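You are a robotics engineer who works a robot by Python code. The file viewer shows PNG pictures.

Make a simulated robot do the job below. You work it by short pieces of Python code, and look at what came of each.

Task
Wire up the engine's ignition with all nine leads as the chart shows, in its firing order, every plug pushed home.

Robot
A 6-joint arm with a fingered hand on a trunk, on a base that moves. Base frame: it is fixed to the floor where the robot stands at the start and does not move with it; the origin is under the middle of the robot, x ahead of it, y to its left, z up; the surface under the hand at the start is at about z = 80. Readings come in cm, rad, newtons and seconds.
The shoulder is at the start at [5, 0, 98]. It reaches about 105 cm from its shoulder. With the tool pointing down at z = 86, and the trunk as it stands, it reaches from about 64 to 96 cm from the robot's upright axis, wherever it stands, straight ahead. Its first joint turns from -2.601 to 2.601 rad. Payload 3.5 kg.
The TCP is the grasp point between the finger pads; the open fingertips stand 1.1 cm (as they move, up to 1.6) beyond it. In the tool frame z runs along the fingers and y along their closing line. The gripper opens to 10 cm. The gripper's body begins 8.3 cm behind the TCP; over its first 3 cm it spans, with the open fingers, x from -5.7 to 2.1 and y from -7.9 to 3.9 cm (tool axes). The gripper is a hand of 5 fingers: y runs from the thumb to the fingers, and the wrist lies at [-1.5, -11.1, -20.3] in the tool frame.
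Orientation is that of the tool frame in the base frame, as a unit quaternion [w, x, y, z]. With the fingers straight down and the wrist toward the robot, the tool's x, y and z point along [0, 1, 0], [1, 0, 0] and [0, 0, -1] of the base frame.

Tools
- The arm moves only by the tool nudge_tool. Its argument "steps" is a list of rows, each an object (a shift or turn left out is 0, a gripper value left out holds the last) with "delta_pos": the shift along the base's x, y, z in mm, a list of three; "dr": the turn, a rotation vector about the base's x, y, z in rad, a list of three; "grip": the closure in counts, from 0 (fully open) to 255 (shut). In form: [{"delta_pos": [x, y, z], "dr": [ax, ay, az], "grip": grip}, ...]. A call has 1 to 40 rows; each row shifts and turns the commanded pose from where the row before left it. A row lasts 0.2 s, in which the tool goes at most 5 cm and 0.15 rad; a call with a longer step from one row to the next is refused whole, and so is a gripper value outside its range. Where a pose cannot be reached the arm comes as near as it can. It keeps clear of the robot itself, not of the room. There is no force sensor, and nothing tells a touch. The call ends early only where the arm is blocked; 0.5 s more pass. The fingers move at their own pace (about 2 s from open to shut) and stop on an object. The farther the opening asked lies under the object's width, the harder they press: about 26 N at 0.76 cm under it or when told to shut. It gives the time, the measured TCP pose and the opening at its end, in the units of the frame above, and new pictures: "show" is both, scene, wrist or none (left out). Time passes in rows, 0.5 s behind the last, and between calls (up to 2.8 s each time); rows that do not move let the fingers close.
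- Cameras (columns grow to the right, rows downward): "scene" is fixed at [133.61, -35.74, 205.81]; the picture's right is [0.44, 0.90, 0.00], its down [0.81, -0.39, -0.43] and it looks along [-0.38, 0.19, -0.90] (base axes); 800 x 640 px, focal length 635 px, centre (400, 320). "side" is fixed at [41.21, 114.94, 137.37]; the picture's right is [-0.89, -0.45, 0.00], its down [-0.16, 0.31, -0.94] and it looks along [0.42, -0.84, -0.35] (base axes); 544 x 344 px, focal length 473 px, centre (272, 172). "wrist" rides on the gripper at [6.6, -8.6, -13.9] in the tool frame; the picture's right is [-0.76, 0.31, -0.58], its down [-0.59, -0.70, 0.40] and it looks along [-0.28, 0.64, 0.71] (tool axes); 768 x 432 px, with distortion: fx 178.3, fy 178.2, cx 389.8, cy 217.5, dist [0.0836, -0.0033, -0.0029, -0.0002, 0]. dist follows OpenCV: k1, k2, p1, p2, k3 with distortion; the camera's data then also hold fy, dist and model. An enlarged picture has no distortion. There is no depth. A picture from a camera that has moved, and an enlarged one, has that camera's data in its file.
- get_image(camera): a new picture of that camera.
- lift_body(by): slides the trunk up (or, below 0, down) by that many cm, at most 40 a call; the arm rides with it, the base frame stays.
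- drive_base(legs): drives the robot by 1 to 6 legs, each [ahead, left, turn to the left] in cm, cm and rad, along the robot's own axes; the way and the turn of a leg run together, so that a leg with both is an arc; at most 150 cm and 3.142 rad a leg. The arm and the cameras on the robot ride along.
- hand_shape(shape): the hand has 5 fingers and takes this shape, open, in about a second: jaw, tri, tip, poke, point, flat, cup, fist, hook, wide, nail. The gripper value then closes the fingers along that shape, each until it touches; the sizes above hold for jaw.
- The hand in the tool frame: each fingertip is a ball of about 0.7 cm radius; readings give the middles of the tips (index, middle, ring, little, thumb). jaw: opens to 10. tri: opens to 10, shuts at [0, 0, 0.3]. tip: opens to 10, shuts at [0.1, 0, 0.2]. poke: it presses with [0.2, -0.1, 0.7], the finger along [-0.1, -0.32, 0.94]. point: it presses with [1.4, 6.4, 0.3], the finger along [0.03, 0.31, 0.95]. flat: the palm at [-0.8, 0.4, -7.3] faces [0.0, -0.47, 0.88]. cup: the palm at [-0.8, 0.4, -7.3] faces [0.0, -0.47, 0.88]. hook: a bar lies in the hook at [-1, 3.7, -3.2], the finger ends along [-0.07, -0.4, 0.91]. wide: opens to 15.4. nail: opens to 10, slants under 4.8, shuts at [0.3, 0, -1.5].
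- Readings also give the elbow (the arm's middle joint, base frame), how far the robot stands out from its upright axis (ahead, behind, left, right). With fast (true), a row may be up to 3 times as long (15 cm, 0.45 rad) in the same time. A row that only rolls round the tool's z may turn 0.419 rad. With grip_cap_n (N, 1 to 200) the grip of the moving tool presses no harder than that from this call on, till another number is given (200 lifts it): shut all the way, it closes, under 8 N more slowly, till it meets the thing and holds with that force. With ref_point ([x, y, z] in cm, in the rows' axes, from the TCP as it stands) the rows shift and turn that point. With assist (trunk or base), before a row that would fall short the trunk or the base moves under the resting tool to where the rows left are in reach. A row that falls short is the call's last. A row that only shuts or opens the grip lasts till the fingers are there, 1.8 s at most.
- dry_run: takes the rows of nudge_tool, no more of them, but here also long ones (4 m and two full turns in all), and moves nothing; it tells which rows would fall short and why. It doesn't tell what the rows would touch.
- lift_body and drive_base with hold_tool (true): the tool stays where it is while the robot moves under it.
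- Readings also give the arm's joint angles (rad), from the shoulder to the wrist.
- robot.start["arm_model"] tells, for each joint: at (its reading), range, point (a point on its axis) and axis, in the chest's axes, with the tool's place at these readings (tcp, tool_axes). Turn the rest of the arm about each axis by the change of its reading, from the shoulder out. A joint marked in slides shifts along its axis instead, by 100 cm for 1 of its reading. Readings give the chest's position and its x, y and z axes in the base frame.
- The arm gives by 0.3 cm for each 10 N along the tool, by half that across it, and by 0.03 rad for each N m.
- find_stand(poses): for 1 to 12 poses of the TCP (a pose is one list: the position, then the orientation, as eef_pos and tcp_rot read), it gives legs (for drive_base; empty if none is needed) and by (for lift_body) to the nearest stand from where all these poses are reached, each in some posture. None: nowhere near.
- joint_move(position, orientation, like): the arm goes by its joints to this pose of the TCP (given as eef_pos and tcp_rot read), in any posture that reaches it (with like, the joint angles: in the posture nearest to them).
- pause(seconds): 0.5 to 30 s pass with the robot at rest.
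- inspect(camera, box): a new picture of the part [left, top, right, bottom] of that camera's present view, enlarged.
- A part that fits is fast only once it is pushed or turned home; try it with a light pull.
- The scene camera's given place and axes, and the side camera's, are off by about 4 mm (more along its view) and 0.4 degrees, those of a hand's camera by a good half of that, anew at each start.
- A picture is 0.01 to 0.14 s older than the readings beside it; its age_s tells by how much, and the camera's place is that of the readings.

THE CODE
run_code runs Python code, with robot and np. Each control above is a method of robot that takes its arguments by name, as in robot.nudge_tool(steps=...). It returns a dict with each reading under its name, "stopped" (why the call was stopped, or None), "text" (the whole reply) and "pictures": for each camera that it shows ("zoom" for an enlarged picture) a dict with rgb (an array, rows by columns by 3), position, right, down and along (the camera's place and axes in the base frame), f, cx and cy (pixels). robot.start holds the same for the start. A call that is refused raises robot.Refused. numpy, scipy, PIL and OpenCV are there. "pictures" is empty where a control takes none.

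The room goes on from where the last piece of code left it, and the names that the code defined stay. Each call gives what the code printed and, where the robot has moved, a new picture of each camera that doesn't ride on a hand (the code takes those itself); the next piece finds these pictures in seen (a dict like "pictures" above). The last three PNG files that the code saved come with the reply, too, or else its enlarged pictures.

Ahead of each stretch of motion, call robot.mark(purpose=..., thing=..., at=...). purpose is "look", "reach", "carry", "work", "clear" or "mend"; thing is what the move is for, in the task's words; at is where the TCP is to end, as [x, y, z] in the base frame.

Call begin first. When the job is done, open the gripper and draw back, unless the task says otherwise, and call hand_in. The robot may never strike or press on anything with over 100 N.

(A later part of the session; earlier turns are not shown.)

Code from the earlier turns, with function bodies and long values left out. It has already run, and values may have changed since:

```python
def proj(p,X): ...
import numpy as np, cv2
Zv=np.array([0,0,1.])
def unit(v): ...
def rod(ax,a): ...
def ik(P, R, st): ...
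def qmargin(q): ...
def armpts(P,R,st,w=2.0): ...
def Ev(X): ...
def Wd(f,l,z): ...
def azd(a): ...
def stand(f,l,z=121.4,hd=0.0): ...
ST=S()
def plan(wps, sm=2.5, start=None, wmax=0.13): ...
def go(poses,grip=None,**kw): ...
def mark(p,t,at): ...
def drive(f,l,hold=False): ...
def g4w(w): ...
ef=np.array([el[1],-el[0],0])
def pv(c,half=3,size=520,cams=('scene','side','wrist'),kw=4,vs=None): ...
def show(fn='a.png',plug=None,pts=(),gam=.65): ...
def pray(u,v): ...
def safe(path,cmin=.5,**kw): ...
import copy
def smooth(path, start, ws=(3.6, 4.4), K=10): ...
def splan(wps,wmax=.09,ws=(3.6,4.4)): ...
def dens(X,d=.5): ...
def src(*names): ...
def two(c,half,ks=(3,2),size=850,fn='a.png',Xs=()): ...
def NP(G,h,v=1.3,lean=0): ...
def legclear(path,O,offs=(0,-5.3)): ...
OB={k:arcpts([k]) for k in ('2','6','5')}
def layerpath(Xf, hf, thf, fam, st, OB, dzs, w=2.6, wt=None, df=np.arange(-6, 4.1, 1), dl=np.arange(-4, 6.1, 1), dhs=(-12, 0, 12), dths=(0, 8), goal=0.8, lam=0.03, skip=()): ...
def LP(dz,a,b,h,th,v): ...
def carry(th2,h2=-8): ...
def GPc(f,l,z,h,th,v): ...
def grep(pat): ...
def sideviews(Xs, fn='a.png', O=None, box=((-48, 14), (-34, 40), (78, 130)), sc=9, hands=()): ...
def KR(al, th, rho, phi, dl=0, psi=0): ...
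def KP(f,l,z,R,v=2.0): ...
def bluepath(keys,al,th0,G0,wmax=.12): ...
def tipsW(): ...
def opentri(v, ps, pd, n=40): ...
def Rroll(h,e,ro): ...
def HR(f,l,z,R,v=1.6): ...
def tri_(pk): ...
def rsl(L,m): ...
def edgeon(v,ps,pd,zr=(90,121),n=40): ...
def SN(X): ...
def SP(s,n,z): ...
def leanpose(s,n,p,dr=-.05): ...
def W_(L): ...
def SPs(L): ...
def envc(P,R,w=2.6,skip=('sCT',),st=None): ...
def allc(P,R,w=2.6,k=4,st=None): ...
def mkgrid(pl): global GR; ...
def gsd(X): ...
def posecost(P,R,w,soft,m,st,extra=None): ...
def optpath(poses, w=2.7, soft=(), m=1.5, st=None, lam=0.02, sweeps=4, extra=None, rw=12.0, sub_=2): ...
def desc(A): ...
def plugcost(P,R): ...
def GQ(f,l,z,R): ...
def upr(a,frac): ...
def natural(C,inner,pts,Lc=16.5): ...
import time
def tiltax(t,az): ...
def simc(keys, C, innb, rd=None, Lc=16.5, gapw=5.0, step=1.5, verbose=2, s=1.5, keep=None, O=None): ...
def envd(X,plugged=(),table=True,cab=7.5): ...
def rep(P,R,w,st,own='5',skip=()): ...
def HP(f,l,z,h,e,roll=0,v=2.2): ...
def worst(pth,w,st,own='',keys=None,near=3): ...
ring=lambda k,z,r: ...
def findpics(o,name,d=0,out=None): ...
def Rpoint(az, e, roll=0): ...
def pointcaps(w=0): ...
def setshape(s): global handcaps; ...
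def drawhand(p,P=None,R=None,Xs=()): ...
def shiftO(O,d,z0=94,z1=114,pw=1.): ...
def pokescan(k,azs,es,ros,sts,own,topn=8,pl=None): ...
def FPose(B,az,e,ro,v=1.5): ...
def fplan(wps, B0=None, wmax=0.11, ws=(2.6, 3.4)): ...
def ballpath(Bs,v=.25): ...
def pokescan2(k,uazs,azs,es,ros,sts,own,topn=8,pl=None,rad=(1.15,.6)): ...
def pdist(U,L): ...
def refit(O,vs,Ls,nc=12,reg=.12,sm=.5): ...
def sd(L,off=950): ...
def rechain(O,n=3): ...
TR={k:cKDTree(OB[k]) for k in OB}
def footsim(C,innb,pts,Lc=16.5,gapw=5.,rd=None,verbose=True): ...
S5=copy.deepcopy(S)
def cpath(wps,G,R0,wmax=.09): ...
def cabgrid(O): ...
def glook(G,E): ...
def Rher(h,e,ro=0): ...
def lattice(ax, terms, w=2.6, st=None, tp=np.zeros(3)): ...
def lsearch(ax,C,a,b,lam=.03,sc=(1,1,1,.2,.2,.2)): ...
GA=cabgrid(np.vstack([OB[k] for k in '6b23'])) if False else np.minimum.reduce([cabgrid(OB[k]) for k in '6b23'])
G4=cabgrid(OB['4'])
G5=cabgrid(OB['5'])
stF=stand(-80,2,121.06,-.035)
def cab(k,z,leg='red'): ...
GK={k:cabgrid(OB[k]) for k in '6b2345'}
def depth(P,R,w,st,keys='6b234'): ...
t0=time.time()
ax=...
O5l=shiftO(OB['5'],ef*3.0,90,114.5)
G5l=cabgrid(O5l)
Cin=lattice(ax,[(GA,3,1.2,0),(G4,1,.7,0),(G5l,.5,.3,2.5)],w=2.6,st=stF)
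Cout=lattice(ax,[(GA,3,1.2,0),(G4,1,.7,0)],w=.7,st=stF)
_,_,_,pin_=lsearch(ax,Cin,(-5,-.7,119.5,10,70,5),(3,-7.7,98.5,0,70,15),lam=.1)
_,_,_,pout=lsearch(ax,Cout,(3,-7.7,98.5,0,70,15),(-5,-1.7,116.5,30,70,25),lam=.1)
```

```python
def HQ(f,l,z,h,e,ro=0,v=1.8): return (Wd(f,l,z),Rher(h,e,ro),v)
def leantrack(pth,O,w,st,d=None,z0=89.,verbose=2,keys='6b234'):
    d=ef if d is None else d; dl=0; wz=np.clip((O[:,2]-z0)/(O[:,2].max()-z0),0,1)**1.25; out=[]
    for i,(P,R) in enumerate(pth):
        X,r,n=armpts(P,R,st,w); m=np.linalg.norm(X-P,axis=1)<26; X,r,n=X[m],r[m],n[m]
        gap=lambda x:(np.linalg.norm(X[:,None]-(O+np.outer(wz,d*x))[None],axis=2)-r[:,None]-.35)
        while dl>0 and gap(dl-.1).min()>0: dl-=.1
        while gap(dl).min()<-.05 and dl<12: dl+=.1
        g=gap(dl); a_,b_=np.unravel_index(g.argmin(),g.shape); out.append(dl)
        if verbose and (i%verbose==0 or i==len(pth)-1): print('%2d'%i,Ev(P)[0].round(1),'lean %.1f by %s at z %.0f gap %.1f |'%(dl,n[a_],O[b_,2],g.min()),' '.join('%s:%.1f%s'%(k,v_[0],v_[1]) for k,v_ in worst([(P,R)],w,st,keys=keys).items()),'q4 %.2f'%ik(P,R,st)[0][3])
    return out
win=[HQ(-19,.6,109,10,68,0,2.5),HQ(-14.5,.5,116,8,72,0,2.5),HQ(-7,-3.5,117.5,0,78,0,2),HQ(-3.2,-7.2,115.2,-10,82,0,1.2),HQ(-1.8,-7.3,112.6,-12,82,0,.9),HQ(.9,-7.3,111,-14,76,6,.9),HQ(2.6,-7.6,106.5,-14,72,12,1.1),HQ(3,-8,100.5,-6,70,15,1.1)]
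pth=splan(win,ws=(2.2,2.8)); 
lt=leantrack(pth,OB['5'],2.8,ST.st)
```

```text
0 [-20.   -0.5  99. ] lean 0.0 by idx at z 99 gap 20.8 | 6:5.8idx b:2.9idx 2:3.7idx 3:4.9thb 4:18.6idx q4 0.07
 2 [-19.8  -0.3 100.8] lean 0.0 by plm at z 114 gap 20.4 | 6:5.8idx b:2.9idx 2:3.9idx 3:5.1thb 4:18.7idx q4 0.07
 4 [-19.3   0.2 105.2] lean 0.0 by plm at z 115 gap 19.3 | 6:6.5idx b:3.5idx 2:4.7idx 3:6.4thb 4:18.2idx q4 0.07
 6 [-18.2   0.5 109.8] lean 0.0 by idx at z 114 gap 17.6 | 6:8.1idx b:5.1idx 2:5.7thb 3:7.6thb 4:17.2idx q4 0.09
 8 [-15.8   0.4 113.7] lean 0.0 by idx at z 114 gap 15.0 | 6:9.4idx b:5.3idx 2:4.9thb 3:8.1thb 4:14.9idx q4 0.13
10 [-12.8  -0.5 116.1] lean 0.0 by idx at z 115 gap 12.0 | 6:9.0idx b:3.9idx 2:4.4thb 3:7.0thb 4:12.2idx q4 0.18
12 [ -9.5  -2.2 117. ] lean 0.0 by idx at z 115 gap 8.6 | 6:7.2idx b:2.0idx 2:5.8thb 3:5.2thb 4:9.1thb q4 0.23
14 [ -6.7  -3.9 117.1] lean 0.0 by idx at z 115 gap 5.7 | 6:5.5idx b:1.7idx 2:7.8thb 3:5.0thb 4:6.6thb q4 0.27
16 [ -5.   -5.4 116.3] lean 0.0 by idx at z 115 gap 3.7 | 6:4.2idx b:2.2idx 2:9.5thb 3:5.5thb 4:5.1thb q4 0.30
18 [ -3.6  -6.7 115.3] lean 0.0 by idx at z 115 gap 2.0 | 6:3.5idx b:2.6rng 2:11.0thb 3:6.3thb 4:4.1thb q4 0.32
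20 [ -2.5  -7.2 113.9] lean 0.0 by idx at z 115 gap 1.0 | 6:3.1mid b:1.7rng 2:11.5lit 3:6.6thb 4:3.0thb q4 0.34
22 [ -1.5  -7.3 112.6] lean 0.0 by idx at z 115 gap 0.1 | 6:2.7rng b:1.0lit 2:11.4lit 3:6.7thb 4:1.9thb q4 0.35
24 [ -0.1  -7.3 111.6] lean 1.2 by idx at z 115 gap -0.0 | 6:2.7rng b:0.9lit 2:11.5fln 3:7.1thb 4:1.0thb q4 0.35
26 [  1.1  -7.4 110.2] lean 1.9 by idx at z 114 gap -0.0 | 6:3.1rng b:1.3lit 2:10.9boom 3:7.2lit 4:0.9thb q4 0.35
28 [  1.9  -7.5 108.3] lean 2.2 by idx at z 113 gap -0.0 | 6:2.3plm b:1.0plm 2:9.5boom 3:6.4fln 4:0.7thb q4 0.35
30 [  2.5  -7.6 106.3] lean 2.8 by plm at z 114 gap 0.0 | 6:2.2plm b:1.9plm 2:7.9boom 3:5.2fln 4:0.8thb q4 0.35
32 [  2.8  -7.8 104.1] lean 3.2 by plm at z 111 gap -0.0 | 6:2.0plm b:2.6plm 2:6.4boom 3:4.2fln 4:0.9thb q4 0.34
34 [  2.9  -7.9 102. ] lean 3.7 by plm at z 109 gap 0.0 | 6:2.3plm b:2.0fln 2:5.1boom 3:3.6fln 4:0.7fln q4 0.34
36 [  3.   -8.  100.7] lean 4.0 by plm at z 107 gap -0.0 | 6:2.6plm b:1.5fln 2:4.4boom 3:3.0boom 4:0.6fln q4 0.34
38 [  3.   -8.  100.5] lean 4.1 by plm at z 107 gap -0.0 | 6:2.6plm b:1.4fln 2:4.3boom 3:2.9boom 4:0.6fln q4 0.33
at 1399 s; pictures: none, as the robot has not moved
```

```python
def carrysim(S0_,wps,G,R0,j,t,st,Ml=900,every=3,keys='6b234',ws=(2.6,3.4),fn='a.png',tp=np.array([0,0,0.]),c=.006,O=None):
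    S=copy.deepcopy(S0_); stt=(G-R0@tp,R0); pth=[stt]+smooth(plan(wps,sm=0,wmax=.09,start=stt),stt,ws)
    G0=S.X[j]*(1-t)+S.X[j+1]*t
    for u in np.linspace(0,1,5): S.step(G0+(G-G0)*u,j,None,None,t=t)
    Rl=R0.T@S.Rs[j]; keep=[]; sw=0; hands=[]
    for i,(P,R) in enumerate(pth):
        S.step(P+R@tp,j,R@Rl,2e4*np.eye(3),t=t); Mt=R.T@S.Mp; dth=np.radians(c*Mt[1]*.2); Rl=rod(np.array([0,1.,0]),dth)@Rl; sw+=np.degrees(dth)
        if i%every==0 or i==len(pth)-1:
            X,r,n=armpts(P,R,st,.7); m=np.linalg.norm(X-P,axis=1)>2.5; Y=dens(S.X[1:j]); g=np.linalg.norm(X[m][:,None]-Y[None],axis=2)-r[m][:,None]-.35
            Pl=dens(S.X[j+1:]); pc=min((round(float(TR[k].query(Pl)[0].min()-1.0),1),k) for k in keys)
            print('%2d'%i,Ev(P)[0].round(0),'M',Mt.round(-1),*S.info(),'| plug',pc,'own %.1f%s'%(g.min(),n[m][g.min(1).argmin()]),'hand',min((v_[:2],k) for k,v_ in worst([(P,R)],.7,st,keys=keys).items()),ik(P,R,st)[0][[3,5]].round(2)); keep.append(S.X.copy())
    sideviews(keep[::2][-6:]+keep[-1:],fn=fn,O=np.vstack([OB[k] for k in keys]),box=((-30,18),(-32,18),(84,128)),sc=11)
    return S,pth
stC=stand(-86.3,5,121.06,-.035)
wout=[HQ(3.0,-8.1,104,0,70,18,1.3),HQ(2.3,-7.6,110,8,70,26,1.4),HQ(0,-5.7,113.5,22,70,32,1.5),HQ(-4,-2.7,116,34,70,35,1.6),HQ(-9,0,117.3,42,70,35,1.6),HQ(-15,2,116.5,45,70,30,1.6),HQ(-18.5,3,110,45,70,18,1.4),HQ(-18.5,3,103.5,45,70,5,1.2)]
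S,pth=carrysim(S5,wout,Wd(3,-7.9,98.5),Rher(0,70,15),21,.5,stC)
```

```text
0 [ 3. -8. 98.] M [-0.  0. -0.] tip [ 3.2 -8.9 89.1] tilt 6 az 98 top [  2.  -9. 114.] env 1@[ 3. -9. 91.] | plug (3.6, '4') own -1.5plm hand ((0.3, 'thb'), '4') [ 0.28 -1.23]
 3 [ 3. -8. 99.] M [40. 20. 10.] tip [ 3.2 -8.9 89.8] tilt 6 az 98 top [  2. -10. 115.] env 1@[ 3. -9. 92.] | plug (3.6, '4') own -1.5plm hand ((0.5, 'thb'), '4') [ 0.28 -1.24]
 6 [  3.  -8. 102.] M [240. 120.  50.] tip [ 3.2 -8.6 93. ] tilt 3 az 105 top [ -0. -14. 116.] env 3@[ 3. -8. 95.] | plug (3.6, '4') own -0.5plm hand ((1.2, 'fln'), 'b') [ 0.29 -1.28]
 9 [  3.  -8. 106.] M [490. 250.  80.] tip [ 3.1 -7.6 97. ] tilt 3 az -150 top [ -1. -17. 116.]  | plug (3.3, '4') own -1.4plm hand ((0.8, 'plm'), '6') [ 0.29 -1.33]
12 [  2.  -7. 110.] M [730. 300. 130.] tip [  2.1  -5.9 101. ] tilt 8 az -105 top [ -1. -17. 116.]  | plug (1.4, '4') own -1.0plm hand ((1.1, 'lit'), '6') [ 0.29 -1.38]
15 [ -0.  -5. 114.] M [940. 290. 170.] tip [ -0.6  -3.2 104.3] tilt 13 az -88 top [ -0. -11. 117.]  | plug (-0.0, '4') own -0.8idx hand ((1.7, 'lit'), 'b') [ 0.28 -1.46]
18 [ -4.  -3. 116.] M [1130.  270.  190.] tip [ -4.4  -0.4 106.6] tilt 16 az -77 top [ -2.  -9. 119.]  | plug (2.8, '3') own -1.0idx hand ((1.5, 'lit'), 'b') [ 0.26 -1.54]
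21 [ -8.  -1. 117.] M [1320.  240.  220.] tip [ -8.6   2.  107.8] tilt 17 az -72 top [ -6.  -4. 119.]  | plug (2.3, '2') own -1.0idx hand ((1.8, 'mid'), 'b') [ 0.24 -1.59]
24 [-12.   1. 117.] M [1310.  360.  130.] tip [-11.    3.1 107.7] tilt 15 az -131 top [-10.  -3. 119.] lead 34@[-11.   3. 110.] | plug (-0.5, '2') own -1.0idx hand ((3.1, 'mid'), 'b') [ 0.19 -1.58]
27 [-16.   2. 115.] M [1670.   90.  260.] tip [-15.7   4.2 105.9] tilt 13 az -83 top [-13.  -1. 118.] lead 10@[ -7. -10. 115.] | plug (3.0, '2') own -1.3idx hand ((4.9, 'idx'), '2') [ 0.14 -1.51]
30 [-18.   3. 112.] M [1560.   20.  270.] tip [-17.    4.1 102.3] tilt 9 az -109 top [-14.  -2. 115.] lead 3@[ -8. -10. 111.] | plug (3.1, '3') own -1.0idx hand ((4.7, 'idx'), '2') [ 0.09 -1.37]
33 [-18.   3. 108.] M [1460.  -50.  270.] tip [-17.2   3.5  98.7] tilt 8 az -156 top [-12.  -5. 114.] lead 9@[ -8.  -9. 110.] | plug (2.0, '3') own -0.8idx hand ((4.5, 'idx'), '2') [ 0.05 -1.21]
36 [-19.   3. 105.] M [1330.  -80.  260.] tip [-16.5   2.7  95.5] tilt 12 az 172 top [-12.  -5. 113.] lead 10@[ -8.  -8. 108.] | plug (0.8, '3') own -0.7idx hand ((3.2, 'mid'), 'b') [ 0.03 -1.05]
39 [-19.   3. 104.] M [1300.  -80.  270.] tip [-16.2   2.4  94.3] tilt 14 az 165 top [-12.  -5. 112.] lead 10@[ -8.  -8. 108.] | plug (0.6, '3') own -0.7idx hand ((2.7, 'mid'), 'b') [ 0.02 -0.99]
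40 [-19.   3. 104.] M [1300.  -80.  270.] tip [-16.3   2.4  94.3] tilt 14 az 165 top [-12.  -5. 112.] lead 10@[ -8.  -8. 108.] | plug (0.6, '3') own -0.7idx hand ((2.7, 'mid'), 'b') [ 0.02 -0.99]
at 1399 s; pictures: a.png
```

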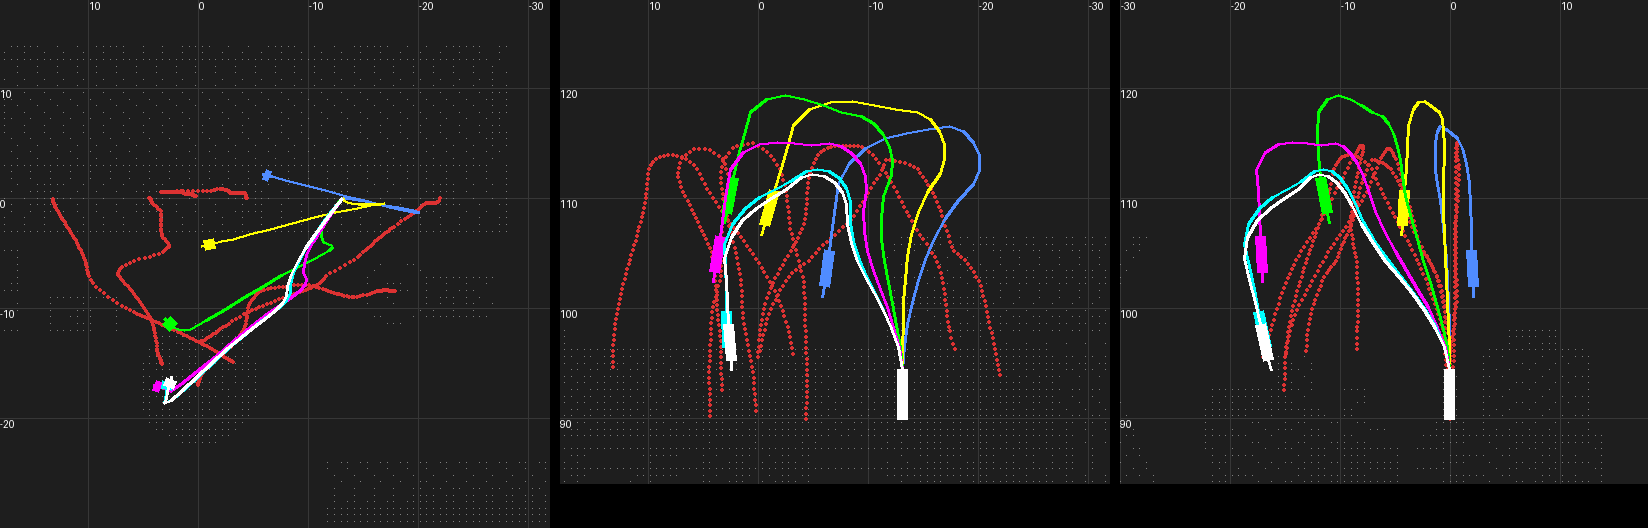

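```python
def carrysim(S0_,wps,G,R0,j,t,st,every=3,keys='6b234',ws=(2.6,3.4),fn='a.png',c=.006,cx=.004,obl=-8,rel=True):
    S=copy.deepcopy(S0_); stt=(G,R0); pth=[stt]+smooth(plan(wps,sm=0,wmax=.09,start=stt),stt,ws)
    G0=S.X[j]*(1-t)+S.X[j+1]*t
    for u in np.linspace(0,1,5): S.step(G0+(G-G0)*u,j,None,None,t=t)
    Rl=R0.T@S.Rs[j]; keep=[]
    for i,(P,R) in enumerate(pth):
        S.step(P,j,R@Rl,2e4*np.eye(3),t=t); Mt=R.T@S.Mp; a=Rl[:,0]; ob=np.degrees(np.arcsin(-a[1])); xx=unit(np.cross([0,1.,0],a)); Mx=Mt@xx
        Rl=rod(np.array([0,1.,0]),np.radians(np.clip(c*Mt[1]*.2,-4,4)))@rod(xx,np.radians(np.clip(cx*(Mx-40*ob)*.2,-4,4)))@Rl
        if i%every==0 or i==len(pth)-1:
            Pl=dens(S.X[j+1:]); pc=min((round(float(TR[k].query(Pl)[0].min()-1.0),1),k) for k in keys)
            print('%2d'%i,Ev(P)[0].round(0),'Mx %4.0f My %4.0f ob %3.0f th %3.0f'%(Mx,Mt[1],ob,np.degrees(np.arctan2(a[2],-a[0]))),*S.info(),'| plug',pc,'hand',min((v_[:2],k) for k,v_ in worst([(P,R)],.7,st,keys=keys).items()),ik(P,R,st)[0][[3,5]].round(2)); keep.append(S.X.copy())
    if rel:
        for _ in range(4): S.step(it=30)
        print('released',*S.info()); keep.append(S.X.copy())
    sideviews(keep[1:-2:2][-5:]+keep[-2:],fn=fn,O=np.vstack([OB[k] for k in keys]),box=((-30,18),(-32,18),(84,128)),sc=11)
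    return S,pth
stC=stand(-82.5,6,121.06,-.035)
wout=[HQ(3.0,-8.6,103,0,71,16,1.3),HQ(2.5,-9.2,110,8,85,22,1.3),HQ(.5,-8.5,115,14,88,28,1.3),HQ(-4,-5.5,117,18,88,30,1.5),HQ(-10,-1.5,116.8,20,88,30,1.6),HQ(-16,1.5,113,20,88,28,1.6),HQ(-19,3,104.5,20,86,24,1.4)]
S,pth=carrysim(S5,wout,Wd(3,-7.9,98.5),Rher(0,70,15),21,.5,stC,c=.006,cx=.01)
print()
S,pth=carrysim(S5,wout,Wd(3,-7.9,98.5),Rher(0,70,15),21,.5,stC,c=.05,cx=.05,fn='b.png')
```

```text
0 [ 3. -8. 98.] Mx   -2 My    0 ob -21 th  71 tip [ 3.2 -8.9 89.1] tilt 6 az 98 top [  2.  -9. 114.] env 1@[ 3. -9. 91.] | plug (3.6, '4') hand ((0.3, 'thb'), '4') [ 0.25 -1.22]
 3 [ 3. -8. 99.] Mx    1 My   13 ob -17 th  71 tip [ 3.2 -8.3 89.8] tilt 2 az 119 top [  2. -11. 115.] env 1@[ 3. -8. 92.] | plug (3.6, '4') hand ((0.5, 'thb'), '4') [ 0.25 -1.23]
 6 [  3.  -8. 102.] Mx  192 My  122 ob -13 th  72 tip [ 3.  -7.9 93. ] tilt 4 az -93 top [  1. -14. 116.]  | plug (3.6, '4') hand ((1.5, 'fln'), 'b') [ 0.25 -1.29]
 9 [  3.  -9. 106.] Mx  444 My  187 ob  -8 th  72 tip [ 1.9 -7.1 97. ] tilt 12 az -62 top [  2. -18. 115.]  | plug (2.3, '4') hand ((1.0, 'plm'), '6') [ 0.28 -1.42]
12 [  2.  -9. 110.] Mx  689 My  114 ob  -4 th  73 tip [  0.1  -6.2 101.3] tilt 22 az -52 top [  4. -20. 115.]  | plug (1.1, '4') hand ((2.3, 'lit'), '6') [ 0.3  -1.56]
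15 [  1.  -9. 114.] Mx  849 My  -12 ob   1 th  73 tip [ -2.2  -4.7 105.5] tilt 31 az -51 top [  4. -14. 116.]  | plug (2.0, '4') hand ((3.7, 'lit'), '6') [ 0.31 -1.65]
18 [ -2.  -7. 116.] Mx  896 My -108 ob   6 th  73 tip [ -5.6  -2.5 108.6] tilt 38 az -50 top [  1. -11. 118.]  | plug (4.1, '4') hand ((4.3, 'rng'), '6') [ 0.29 -1.71]
21 [ -5.  -5. 117.] Mx  876 My -166 ob  10 th  72 tip [ -9.7   0.3 109.9] tilt 43 az -49 top [ -3.  -8. 119.]  | plug (2.2, 'b') hand ((2.6, 'idx'), 'b') [ 0.26 -1.74]
24 [ -9.  -2. 117.] Mx  835 My -207 ob  12 th  72 tip [-13.8   3.  109.9] tilt 45 az -48 top [ -6.  -6. 118.]  | plug (1.6, '2') hand ((1.8, 'mid'), 'b') [ 0.22 -1.76]
27 [-13.   0. 115.] Mx  752 My -237 ob  14 th  71 tip [-17.8   5.  108.3] tilt 46 az -47 top [ -4. -10. 117.]  | plug (3.8, '2') hand ((3.4, 'mid'), 'b') [ 0.17 -1.74]
30 [-16.   2. 112.] Mx  625 My -260 ob  15 th  70 tip [-20.8   6.4 105.4] tilt 46 az -46 top [ -7.  -7. 116.] lead 8@[ -8.  -6. 115.] | plug (4.8, '2') hand ((4.4, 'idx'), '2') [ 0.13 -1.7 ]
33 [-18.   2. 108.] Mx  448 My -309 ob  15 th  69 tip [-22.3   6.9 101.4] tilt 43 az -44 top [ -7.  -6. 114.] lead 16@[ -8.  -6. 114.] | plug (5.1, '2') hand ((4.0, 'idx'), '2') [ 0.1  -1.62]
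36 [-19.   3. 105.] Mx  358 My -293 ob  14 th  68 tip [-23.4   7.1  98. ] tilt 41 az -42 top [ -8.  -5. 113.] lead 16@[ -8.  -5. 113.] | plug (5.6, 'b') hand ((3.8, 'idx'), 'b') [ 0.08 -1.55]
39 [-19.   3. 104.] Mx  356 My -278 ob  13 th  67 tip [-23.7   7.   97.3] tilt 40 az -40 top [ -8.  -5. 113.] lead 12@[ -9.  -5. 113.] | plug (5.5, 'b') hand ((3.6, 'idx'), 'b') [ 0.08 -1.54]
released tip [-20.    3.3  92.3] tilt 35 az -35 top [ -8.  -6. 113.] env 2@[-20.   3.  93.] lead 61@[ -9.  -5. 112.]

 0 [ 3. -8. 98.] Mx   -2 My    0 ob -21 th  71 tip [ 3.2 -8.9 89.1] tilt 6 az 98 top [  2.  -9. 114.] env 1@[ 3. -9. 91.] | plug (3.6, '4') hand ((0.3, 'thb'), '4') [ 0.25 -1.22]
 3 [ 3. -8. 99.] Mx  -62 My   -2 ob  -9 th  71 tip [ 3.2 -7.1 89.8] tilt 5 az -100 top [  2. -11. 115.] env 0@[ 3. -7. 92.] | plug (3.2, '4') hand ((0.5, 'thb'), '4') [ 0.25 -1.23]
 6 [  3.  -8. 102.] Mx  114 My   85 ob  -2 th  72 tip [ 3.  -6.2 93.3] tilt 14 az -91 top [  2. -15. 115.]  | plug (2.6, '4') hand ((1.5, 'fln'), 'b') [ 0.25 -1.29]
 9 [  3.  -9. 106.] Mx  345 My  146 ob   4 th  75 tip [ 2.2 -5.3 97.5] tilt 22 az -81 top [  2. -19. 115.]  | plug (1.3, '4') hand ((1.0, 'plm'), '6') [ 0.28 -1.42]
12 [  2.  -9. 110.] Mx  551 My  135 ob   9 th  80 tip [  0.9  -4.2 102.1] tilt 32 az -74 top [  3. -21. 115.]  | plug (-0.4, '4') hand ((2.3, 'lit'), '6') [ 0.3  -1.56]
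15 [  1.  -9. 114.] Mx  698 My   86 ob  14 th  83 tip [ -1.   -2.7 106.4] tilt 41 az -72 top [  2. -15. 116.]  | plug (0.3, '4') hand ((3.7, 'lit'), '6') [ 0.31 -1.65]
18 [ -2.  -7. 116.] Mx  764 My   16 ob  17 th  85 tip [ -4.1  -0.5 109.5] tilt 46 az -70 top [ -0. -11. 118.]  | plug (2.5, '3') hand ((4.3, 'rng'), '6') [ 0.29 -1.71]
21 [ -5.  -5. 117.] Mx  781 My  -62 ob  19 th  85 tip [ -8.1   2.1 110.7] tilt 49 az -67 top [ -4.  -9. 118.]  | plug (2.7, '3') hand ((2.6, 'idx'), 'b') [ 0.26 -1.74]
24 [ -9.  -2. 117.] Mx  774 My -140 ob  19 th  82 tip [-12.6   4.4 110.5] tilt 49 az -63 top [ -7.  -6. 118.]  | plug (0.5, '2') hand ((1.8, 'mid'), 'b') [ 0.22 -1.76]
27 [-13.   0. 115.] Mx  710 My -207 ob  19 th  77 tip [-17.1   6.  108.6] tilt 49 az -56 top [ -5. -10. 117.]  | plug (3.4, '2') hand ((3.4, 'mid'), 'b') [ 0.17 -1.74]
30 [-16.   2. 112.] Mx  586 My -223 ob  17 th  71 tip [-20.8   6.7 105.6] tilt 47 az -47 top [ -7.  -8. 116.] lead 18@[ -8.  -7. 115.] | plug (4.8, '2') hand ((4.4, 'idx'), '2') [ 0.13 -1.7 ]
33 [-18.   2. 108.] Mx  513 My -147 ob  14 th  65 tip [-22.8   6.6 101.6] tilt 45 az -40 top [ -9.  -7. 114.] lead 36@[ -7. -10. 112.] | plug (5.2, '2') hand ((4.0, 'idx'), '2') [ 0.1  -1.62]
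36 [-19.   3. 105.] Mx  411 My  -94 ob  12 th  61 tip [-24.1   6.5  98.2] tilt 43 az -34 top [ -9.  -7. 113.] lead 9@[ -8.  -9. 110.] | plug (5.6, 'b') hand ((3.8, 'idx'), 'b') [ 0.08 -1.55]
39 [-19.   3. 104.] Mx  412 My  -57 ob  11 th  59 tip [-24.6   6.2  97.6] tilt 43 az -30 top [-10.  -6. 113.] lead 13@[ -8.  -9. 110.] | plug (5.5, 'b') hand ((3.6, 'idx'), 'b') [ 0.08 -1.54]
released tip [-18.    4.4  92. ] tilt 29 az -49 top [ -9.  -7. 113.] env 1@[-18.   4.  93.] lead 105@[-10.  -5. 112.]
at 1399 s; pictures: a.png, b.png
```

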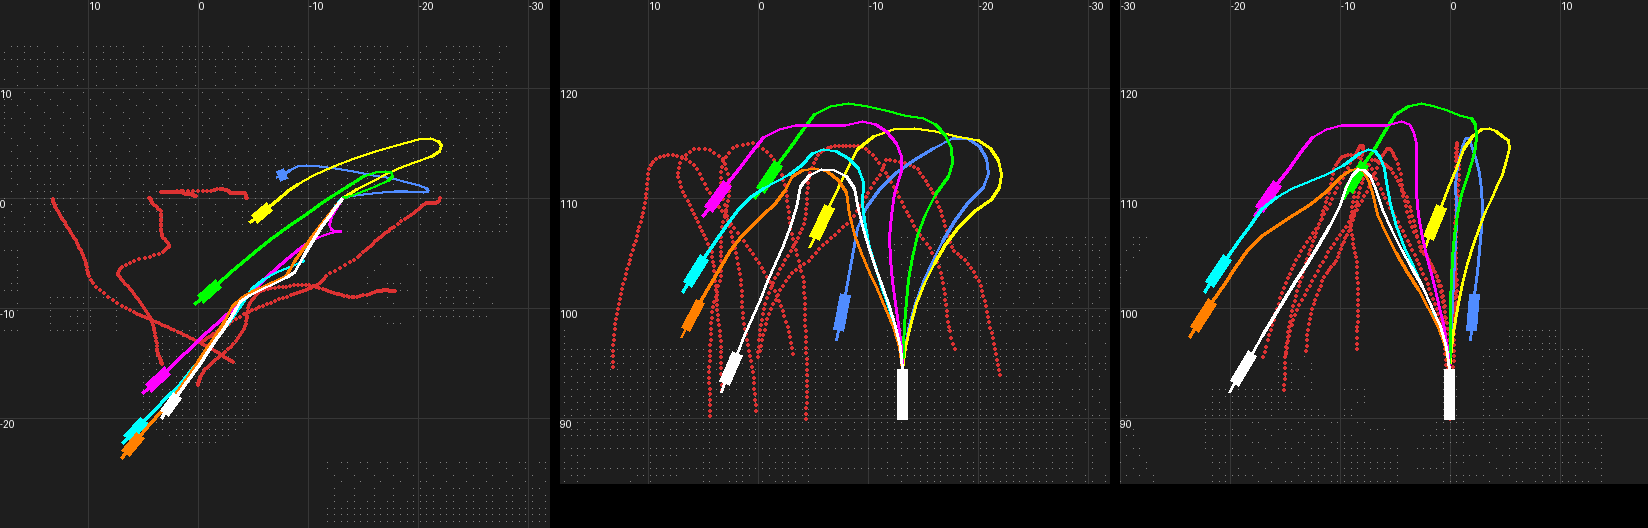

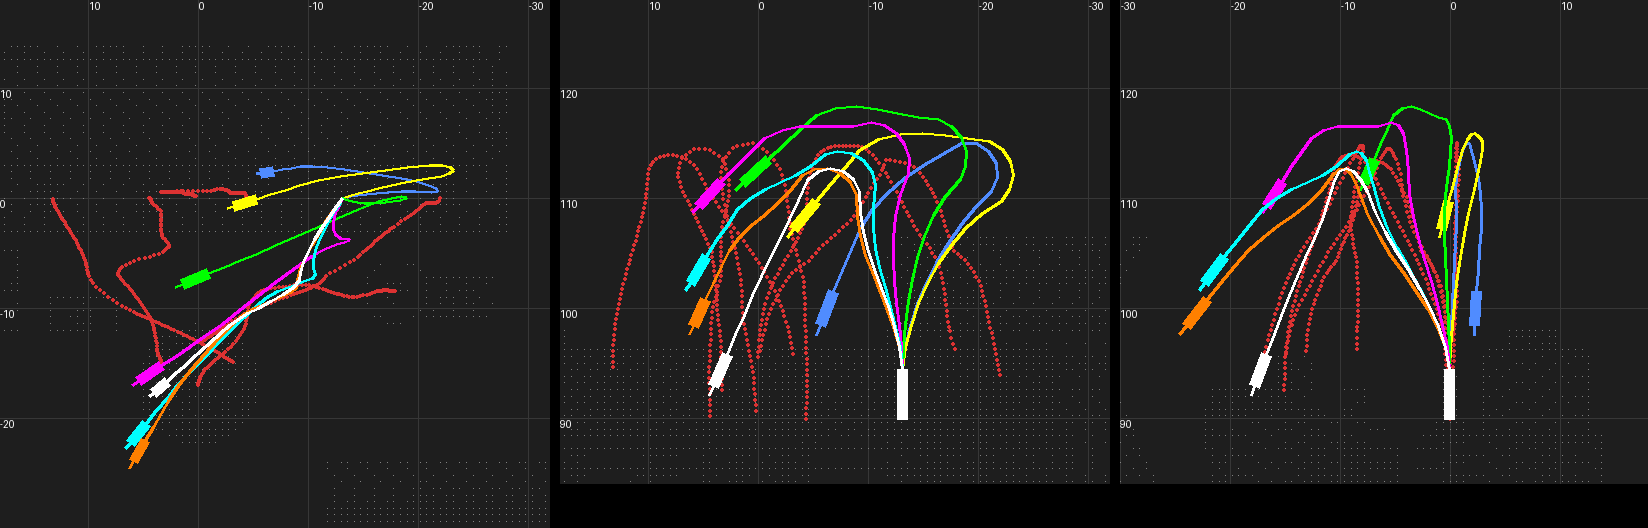

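```python
mark('reach','red lead 5, cable above its red plug',Wd(3,-7.9,98.7))
pth=splan([HQ(-19.3,.4,109,9,70,0,3),HQ(-17.5,1.2,118.3,4,76,0,3)],ws=(2.2,2.8))
print(worst(pth,2.6,ST.st))
if safe(pth,.5,w=2.6):
    go(pth,grip=g4w(2.8)); drive(-82.5,6)
    win=[HQ(-6,-5,117.6,-4,80,0,1.6),HQ(-3.2,-7.2,115.2,-10,82,0,1.2),HQ(-1.8,-7.3,112.6,-12,82,0,.9),HQ(.9,-7.3,111,-14,76,6,.9),HQ(2.2,-7.5,108,-14,73,10,1.0)]
    pth=splan(win,ws=(2.2,2.8)); lt=leantrack(pth,OB['5'],2.8,ST.st,verbose=3)
    if safe(pth,.5,w=2.8) and max(np.diff(lt))<1:
        go(pth); v=two(Wd(-2,-7,107),14,ks=(3,2),size=900,Xs=[OB[k][::2] for k in '6b2354'])
```

```text
{'2': (3.8, 'idx', 0), '6': (5.8, 'idx', 1), '5': (17.4, 'idx', 11), '4': (17.0, 'idx', 9), '3': (4.9, 'thb', 0), 'b': (2.8, 'idx', 0)}
rows 12 clear (2.19, 'pTC', 'idx', 2) qmargin (np.float64(0.328), 0, array([ 0.26,  1.5 ,  0.  ,  0.07, -0.63, -1.07,  1.66])) jump 0.08 qend [ 0.2   1.84  0.    0.15 -0.63 -1.55  1.5 ]
   self 6.82
t 1401.5 P [ 82.03 -20.19 118.43] E [-17.58   1.17 118.43] err [-0.085 -0.01   0.13 ] rerr [-0.002  0.001 -0.001] w 2.52 stopped None
   q [ 0.202  1.84   0.     0.147 -0.63  -1.548  1.501] stand [-90.045  10.921 121.01 ] -0.034 idx [0.02 1.92 0.42] thb [ 0.  -2.1  0.3]
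t 1402.7 P [ 88.02 -26.23 118.54] E [-10.343  -3.3   118.54 ] err [0. 0. 0.] rerr [0. 0. 0.] w 2.52 stopped None
   q [ 0.202  1.84   0.     0.147 -0.628 -1.55   1.501] stand [-82.806   6.06  121.08 ] -0.031 idx [0.02 1.92 0.42] thb [ 0.  -2.1  0.3]
 0 [-10.3  -3.3 118.5] lean 0.0 by idx at z 115 gap 9.4 | 6:7.3idx b:3.2idx 2:7.5thb 3:7.2thb 4:10.4thb q4 0.15
 3 [ -8.1  -4.2 118. ] lean 0.0 by idx at z 115 gap 7.1 | 6:5.8idx b:2.1idx 2:8.2thb 3:6.3thb 4:8.2thb q4 0.18
 6 [ -4.8  -5.9 116.6] lean 0.0 by idx at z 115 gap 3.5 | 6:4.0idx b:2.4idx 2:10.1thb 3:6.1thb 4:5.2thb q4 0.23
 9 [ -2.9  -7.1 114.5] lean 0.0 by idx at z 115 gap 1.4 | 6:3.4mid b:2.1rng 2:11.6thb 3:6.6thb 4:3.4thb q4 0.26
12 [ -1.3  -7.3 112.4] lean 0.0 by idx at z 115 gap -0.0 | 6:2.6rng b:0.9lit 2:11.4lit 3:6.7thb 4:1.7thb q4 0.27
15 [  0.7  -7.3 110.8] lean 1.8 by idx at z 115 gap 0.0 | 6:3.0rng b:1.3lit 2:11.3fln 3:7.3lit 4:0.9thb q4 0.27
18 [  1.9  -7.5 108.6] lean 2.3 by idx at z 113 gap -0.0 | 6:2.5plm b:1.1plm 2:9.6boom 3:6.6fln 4:0.8thb q4 0.27
21 [  2.2  -7.5 108. ] lean 2.5 by idx at z 113 gap 0.0 | 6:2.3plm b:1.2plm 2:9.2boom 3:6.2fln 4:0.8thb q4 0.27
rows 22 clear (8.45, 'pC5', 'idx', 21) qmargin (np.float64(0.284), 15, array([ 0.26,  1.7 ,  0.  ,  0.27, -0.58, -1.59,  1.8 ])) jump 0.03 qend [ 0.28  1.67  0.    0.27 -0.52 -1.51  1.86]
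   self 6.74
t 1407.4 P [ 99.29 -33.35 107.83] E [  2.281  -7.585 107.83 ] err [ 0.059 -0.101 -0.17 ] rerr [ 0.001  0.005 -0.004] w 2.52 stopped None
   q [ 0.279  1.669  0.     0.274 -0.517 -1.51   1.855] stand [-82.569   6.014 121.04 ] -0.031 idx [0.02 1.92 0.42] thb [ 0.  -2.1  0.3]
at 1407 s; pictures: scene, side, a.png
```

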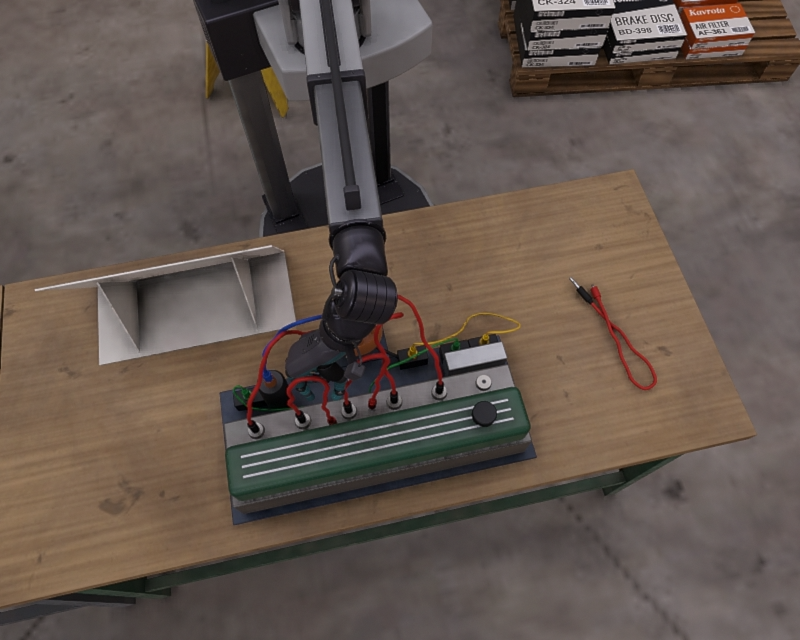

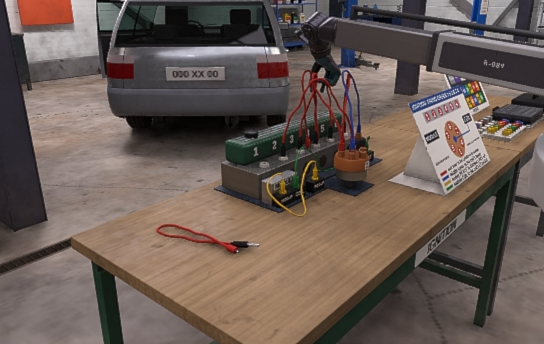

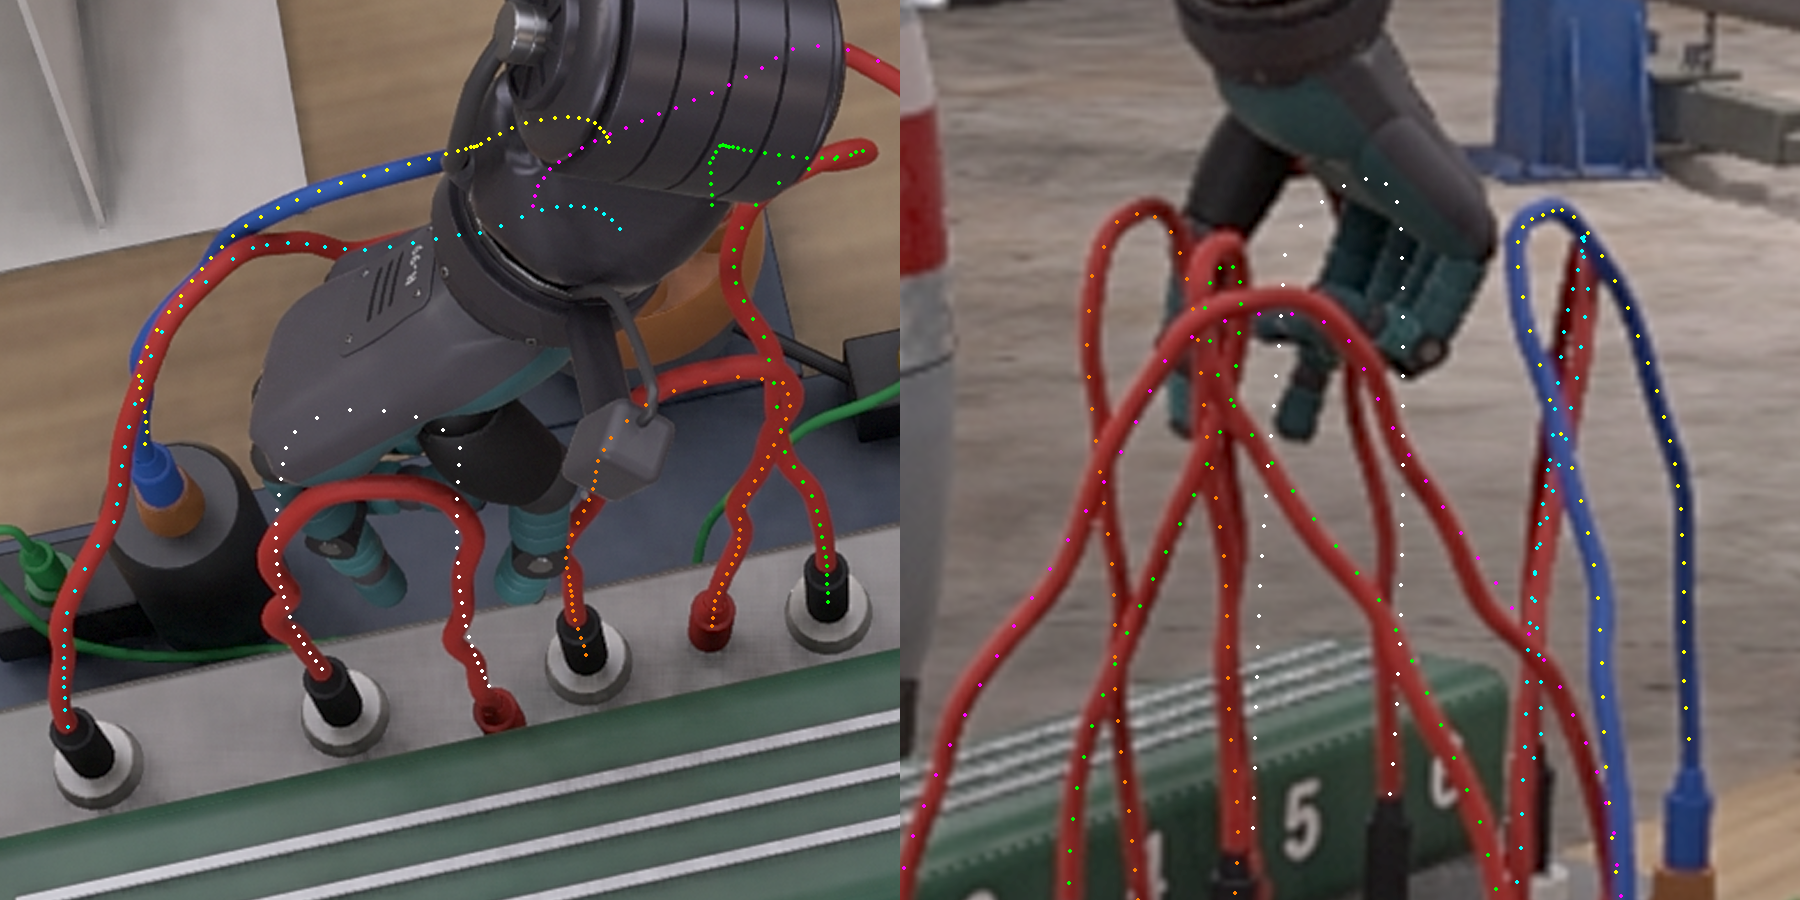

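```python
pth=splan([HQ(2.8,-7.8,104.5,-12,71,13,1.1),HQ(3.0,-7.95,99.0,-4,70,14,1.0)],ws=(2.,2.6)); lt=leantrack(pth,OB['5'],2.3,ST.st,verbose=3)
if safe(pth,.4,w=2.3):
    go(pth,grip=g4w(2.3)); 
    v=two(Wd(-2,-7,105),14,ks=(3,2),size=800,Xs=[OB[k][::2] for k in '6b2354'],fn='b.png')
    T_=np.array(tipsW()); pv(T_.mean(0)-Zv*.8,3.6,620); show('a.png',pts=list(T_)+[T_.mean(0)])
```

```text
0 [  2.2  -7.5 108. ] lean 2.5 by idx at z 113 gap 0.0 | 6:2.3plm b:1.2plm 2:9.2boom 3:6.2fln 4:0.8thb q4 0.27
 3 [  2.5  -7.7 106.1] lean 2.8 by plm at z 113 gap -0.0 | 6:2.2plm b:1.9plm 2:7.8boom 3:5.0fln 4:0.8thb q4 0.27
 6 [  2.8  -7.8 103.1] lean 3.4 by plm at z 110 gap 0.0 | 6:2.1plm b:2.7fln 2:5.7boom 3:3.7fln 4:0.9fln q4 0.26
 9 [  3.   -7.9 100.2] lean 4.1 by plm at z 107 gap -0.0 | 6:2.7plm b:1.6fln 2:4.2boom 3:2.3boom 4:0.3fln q4 0.25
12 [ 3.  -7.9 99. ] lean 4.6 by plm at z 106 gap -0.0 | 6:3.0plm b:1.3fln 2:3.7boom 3:1.5boom 4:0.3fln q4 0.25
13 [ 3. -8. 99.] lean 4.6 by plm at z 106 gap -0.0 | 6:3.0plm b:1.3fln 2:3.7boom 3:1.5boom 4:0.3fln q4 0.25
rows 14 clear (1.09, 'pC5', 'mid', 12) qmargin (np.float64(0.304), 0, array([ 0.28,  1.67,  0.  ,  0.27, -0.52, -1.5 ,  1.86])) jump 0.03 qend [ 0.32  1.55  0.    0.25 -0.42 -1.26  1.76]
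   self 6.93
t 1410.4 P [ 99.89 -34.15  98.82] E [ 3.051 -8.222 98.82 ] err [-0.014 -0.277 -0.18 ] rerr [-0.001  0.006 -0.004] w 2.21 stopped None
   q [ 0.319  1.55   0.     0.255 -0.426 -1.262  1.756] stand [-82.576   6.002 121.04 ] -0.031 idx [0.18 1.93 0.39] thb [ 0.03 -2.09  0.37]
at 1410 s; pictures: scene, side, b.png, a.png
```

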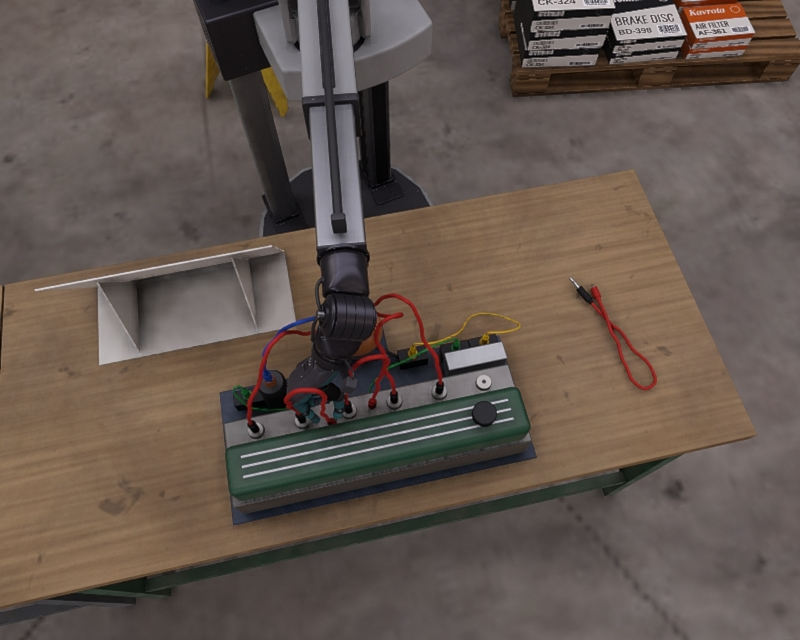

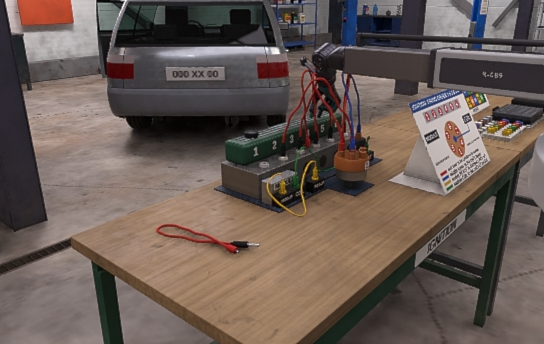

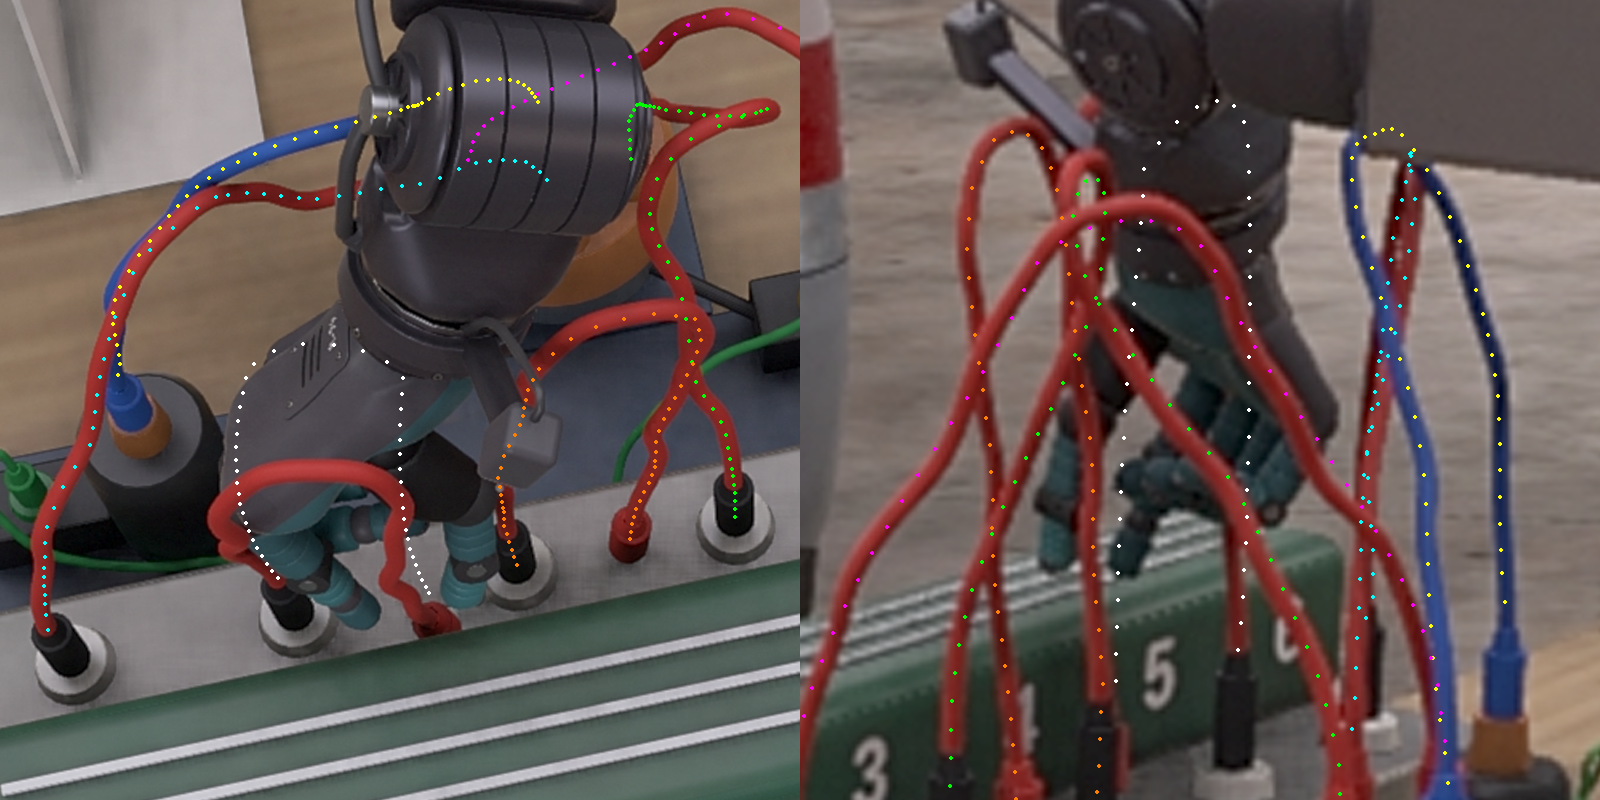

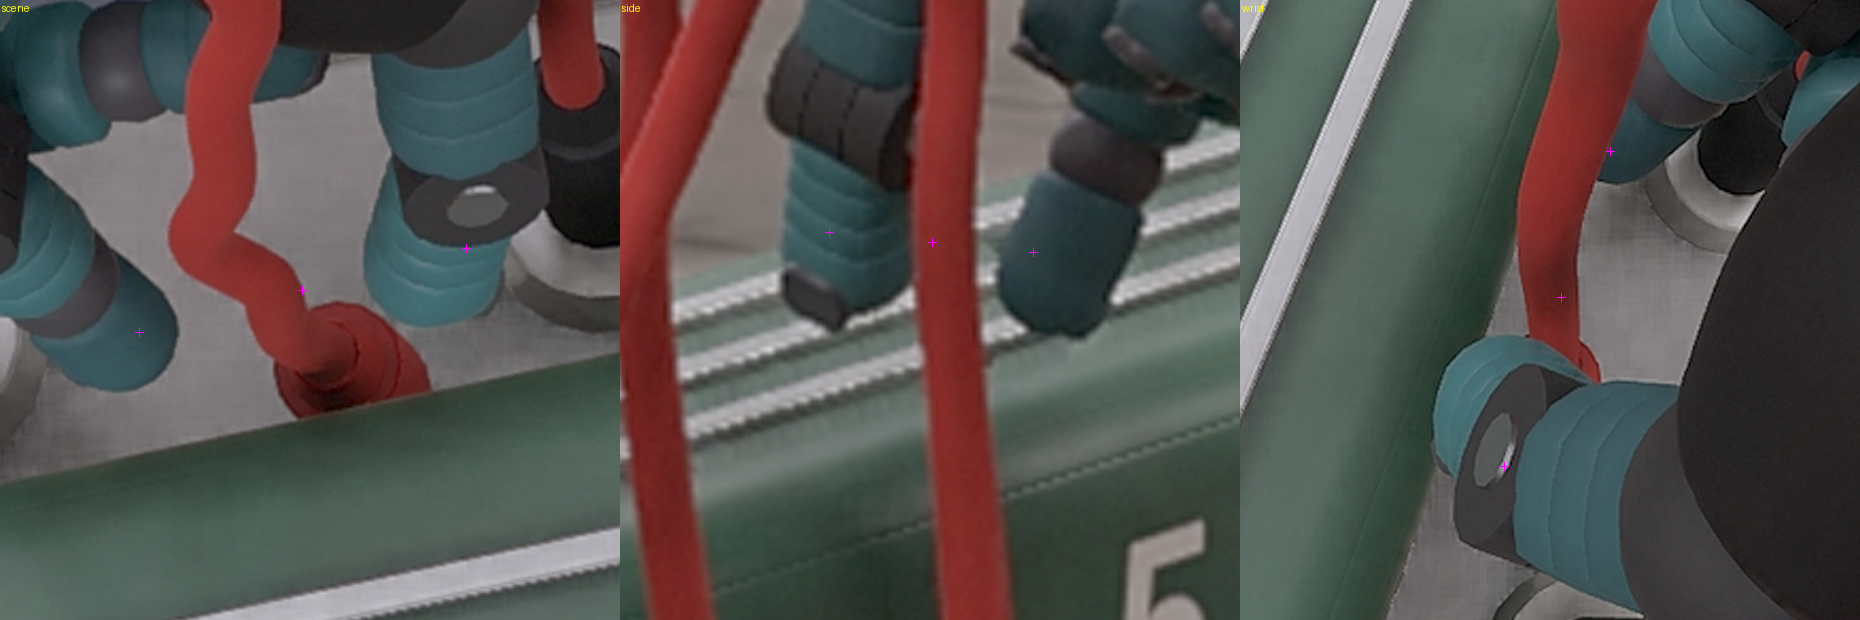

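```python
def onray(pa,uv,pb,L,zs=np.arange(88,120,.05)):
    o=np.array(pa['position']); d=unit(pa['along']*pa['f']+pa['right']*(uv[0]-pa['cx'])+pa['down']*(uv[1]-pa['cy'])); X=o+np.outer((zs-o[2])/d[2],d); e=np.linalg.norm(pdist(proj(pb,X),L),axis=1); return X[e.argmin()],e.min()
def tri2(ps):
    A=np.zeros((3,3)); b=np.zeros(3)
    for u,w_ in ps:
        o,d=pray(u,w_); M=np.eye(3)-np.outer(d,d); A+=M; b+=M@o
    return np.linalg.solve(A,b)
Lw=sd([(1556,360),(1553,330),(1549,270),(1560,190),(1590,80),(1600,0)],1240)
Cb=[]
for uv in [(320,350),(290,335),(277,310),(268,285),(235,262),(203,235),(222,185)]:
    X,e=onray(ST.pv[0],uv,ST.pv[2],Lw,np.arange(92,108,.05)); Cb.append(X); print(uv,Ev(X)[0].round(2),round(e,1),'side px',(proj(ST.pv[1],X)[0]+[620,0]).round(),'tool',(ST.Rc.T@(X-ST.Pc)).round(2))
Ti=tri2([(112,325),(1062,270)]); Tt=tri2([(435,268),(848,250)])
print('idx',Ev(Ti),ST.Rc.T@(Ti-ST.Pc),'thb',Ev(Tt),ST.Rc.T@(Tt-ST.Pc))
print('wrist px',proj(ST.pv[2],np.array([Ti,Tt]))+[1240,0]); src('pray')
```

```text
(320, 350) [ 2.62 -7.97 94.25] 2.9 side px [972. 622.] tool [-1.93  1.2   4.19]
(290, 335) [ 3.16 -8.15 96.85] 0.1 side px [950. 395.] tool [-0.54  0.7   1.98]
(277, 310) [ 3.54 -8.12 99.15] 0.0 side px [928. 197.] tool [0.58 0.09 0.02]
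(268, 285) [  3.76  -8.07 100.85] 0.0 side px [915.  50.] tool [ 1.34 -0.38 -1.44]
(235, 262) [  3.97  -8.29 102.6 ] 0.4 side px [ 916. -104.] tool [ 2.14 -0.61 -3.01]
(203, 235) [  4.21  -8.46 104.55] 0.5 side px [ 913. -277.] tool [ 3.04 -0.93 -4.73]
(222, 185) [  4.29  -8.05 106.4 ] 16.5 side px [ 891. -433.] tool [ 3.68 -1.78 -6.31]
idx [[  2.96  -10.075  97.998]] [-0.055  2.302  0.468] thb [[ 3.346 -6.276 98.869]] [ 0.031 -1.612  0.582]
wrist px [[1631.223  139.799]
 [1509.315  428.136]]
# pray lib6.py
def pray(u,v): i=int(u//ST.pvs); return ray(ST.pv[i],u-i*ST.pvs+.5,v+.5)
at 1410 s; pictures: none, as the robot has not moved
```

```python
Rn=Rher(-4,67,14); go(plan([(ST.Pc+azd(-4)*.42+Zv*.1,Rn,.3)],sm=1.2))
T_=np.array(tipsW()); pv(T_.mean(0)-Zv*.8,3.6,620); show('a.png',pts=[ST.Pc+ST.Rc@x for x in ([-.055,2.3,.47],[.03,-1.61,.58],[0,.34,.52])])
```

```text
t 1411.5 P [100.38 -34.13  98.97] E [ 3.523 -8.088 98.97 ] err [ 0.076 -0.13  -0.13 ] rerr [-0.     0.004 -0.003] w 2.21 stopped None
   q [ 0.316  1.545  0.     0.25  -0.436 -1.216  1.796] stand [-82.576   6.002 121.04 ] -0.031 idx [0.18 1.93 0.39] thb [ 0.03 -2.09  0.37]
at 1412 s; pictures: scene, side, a.png
```

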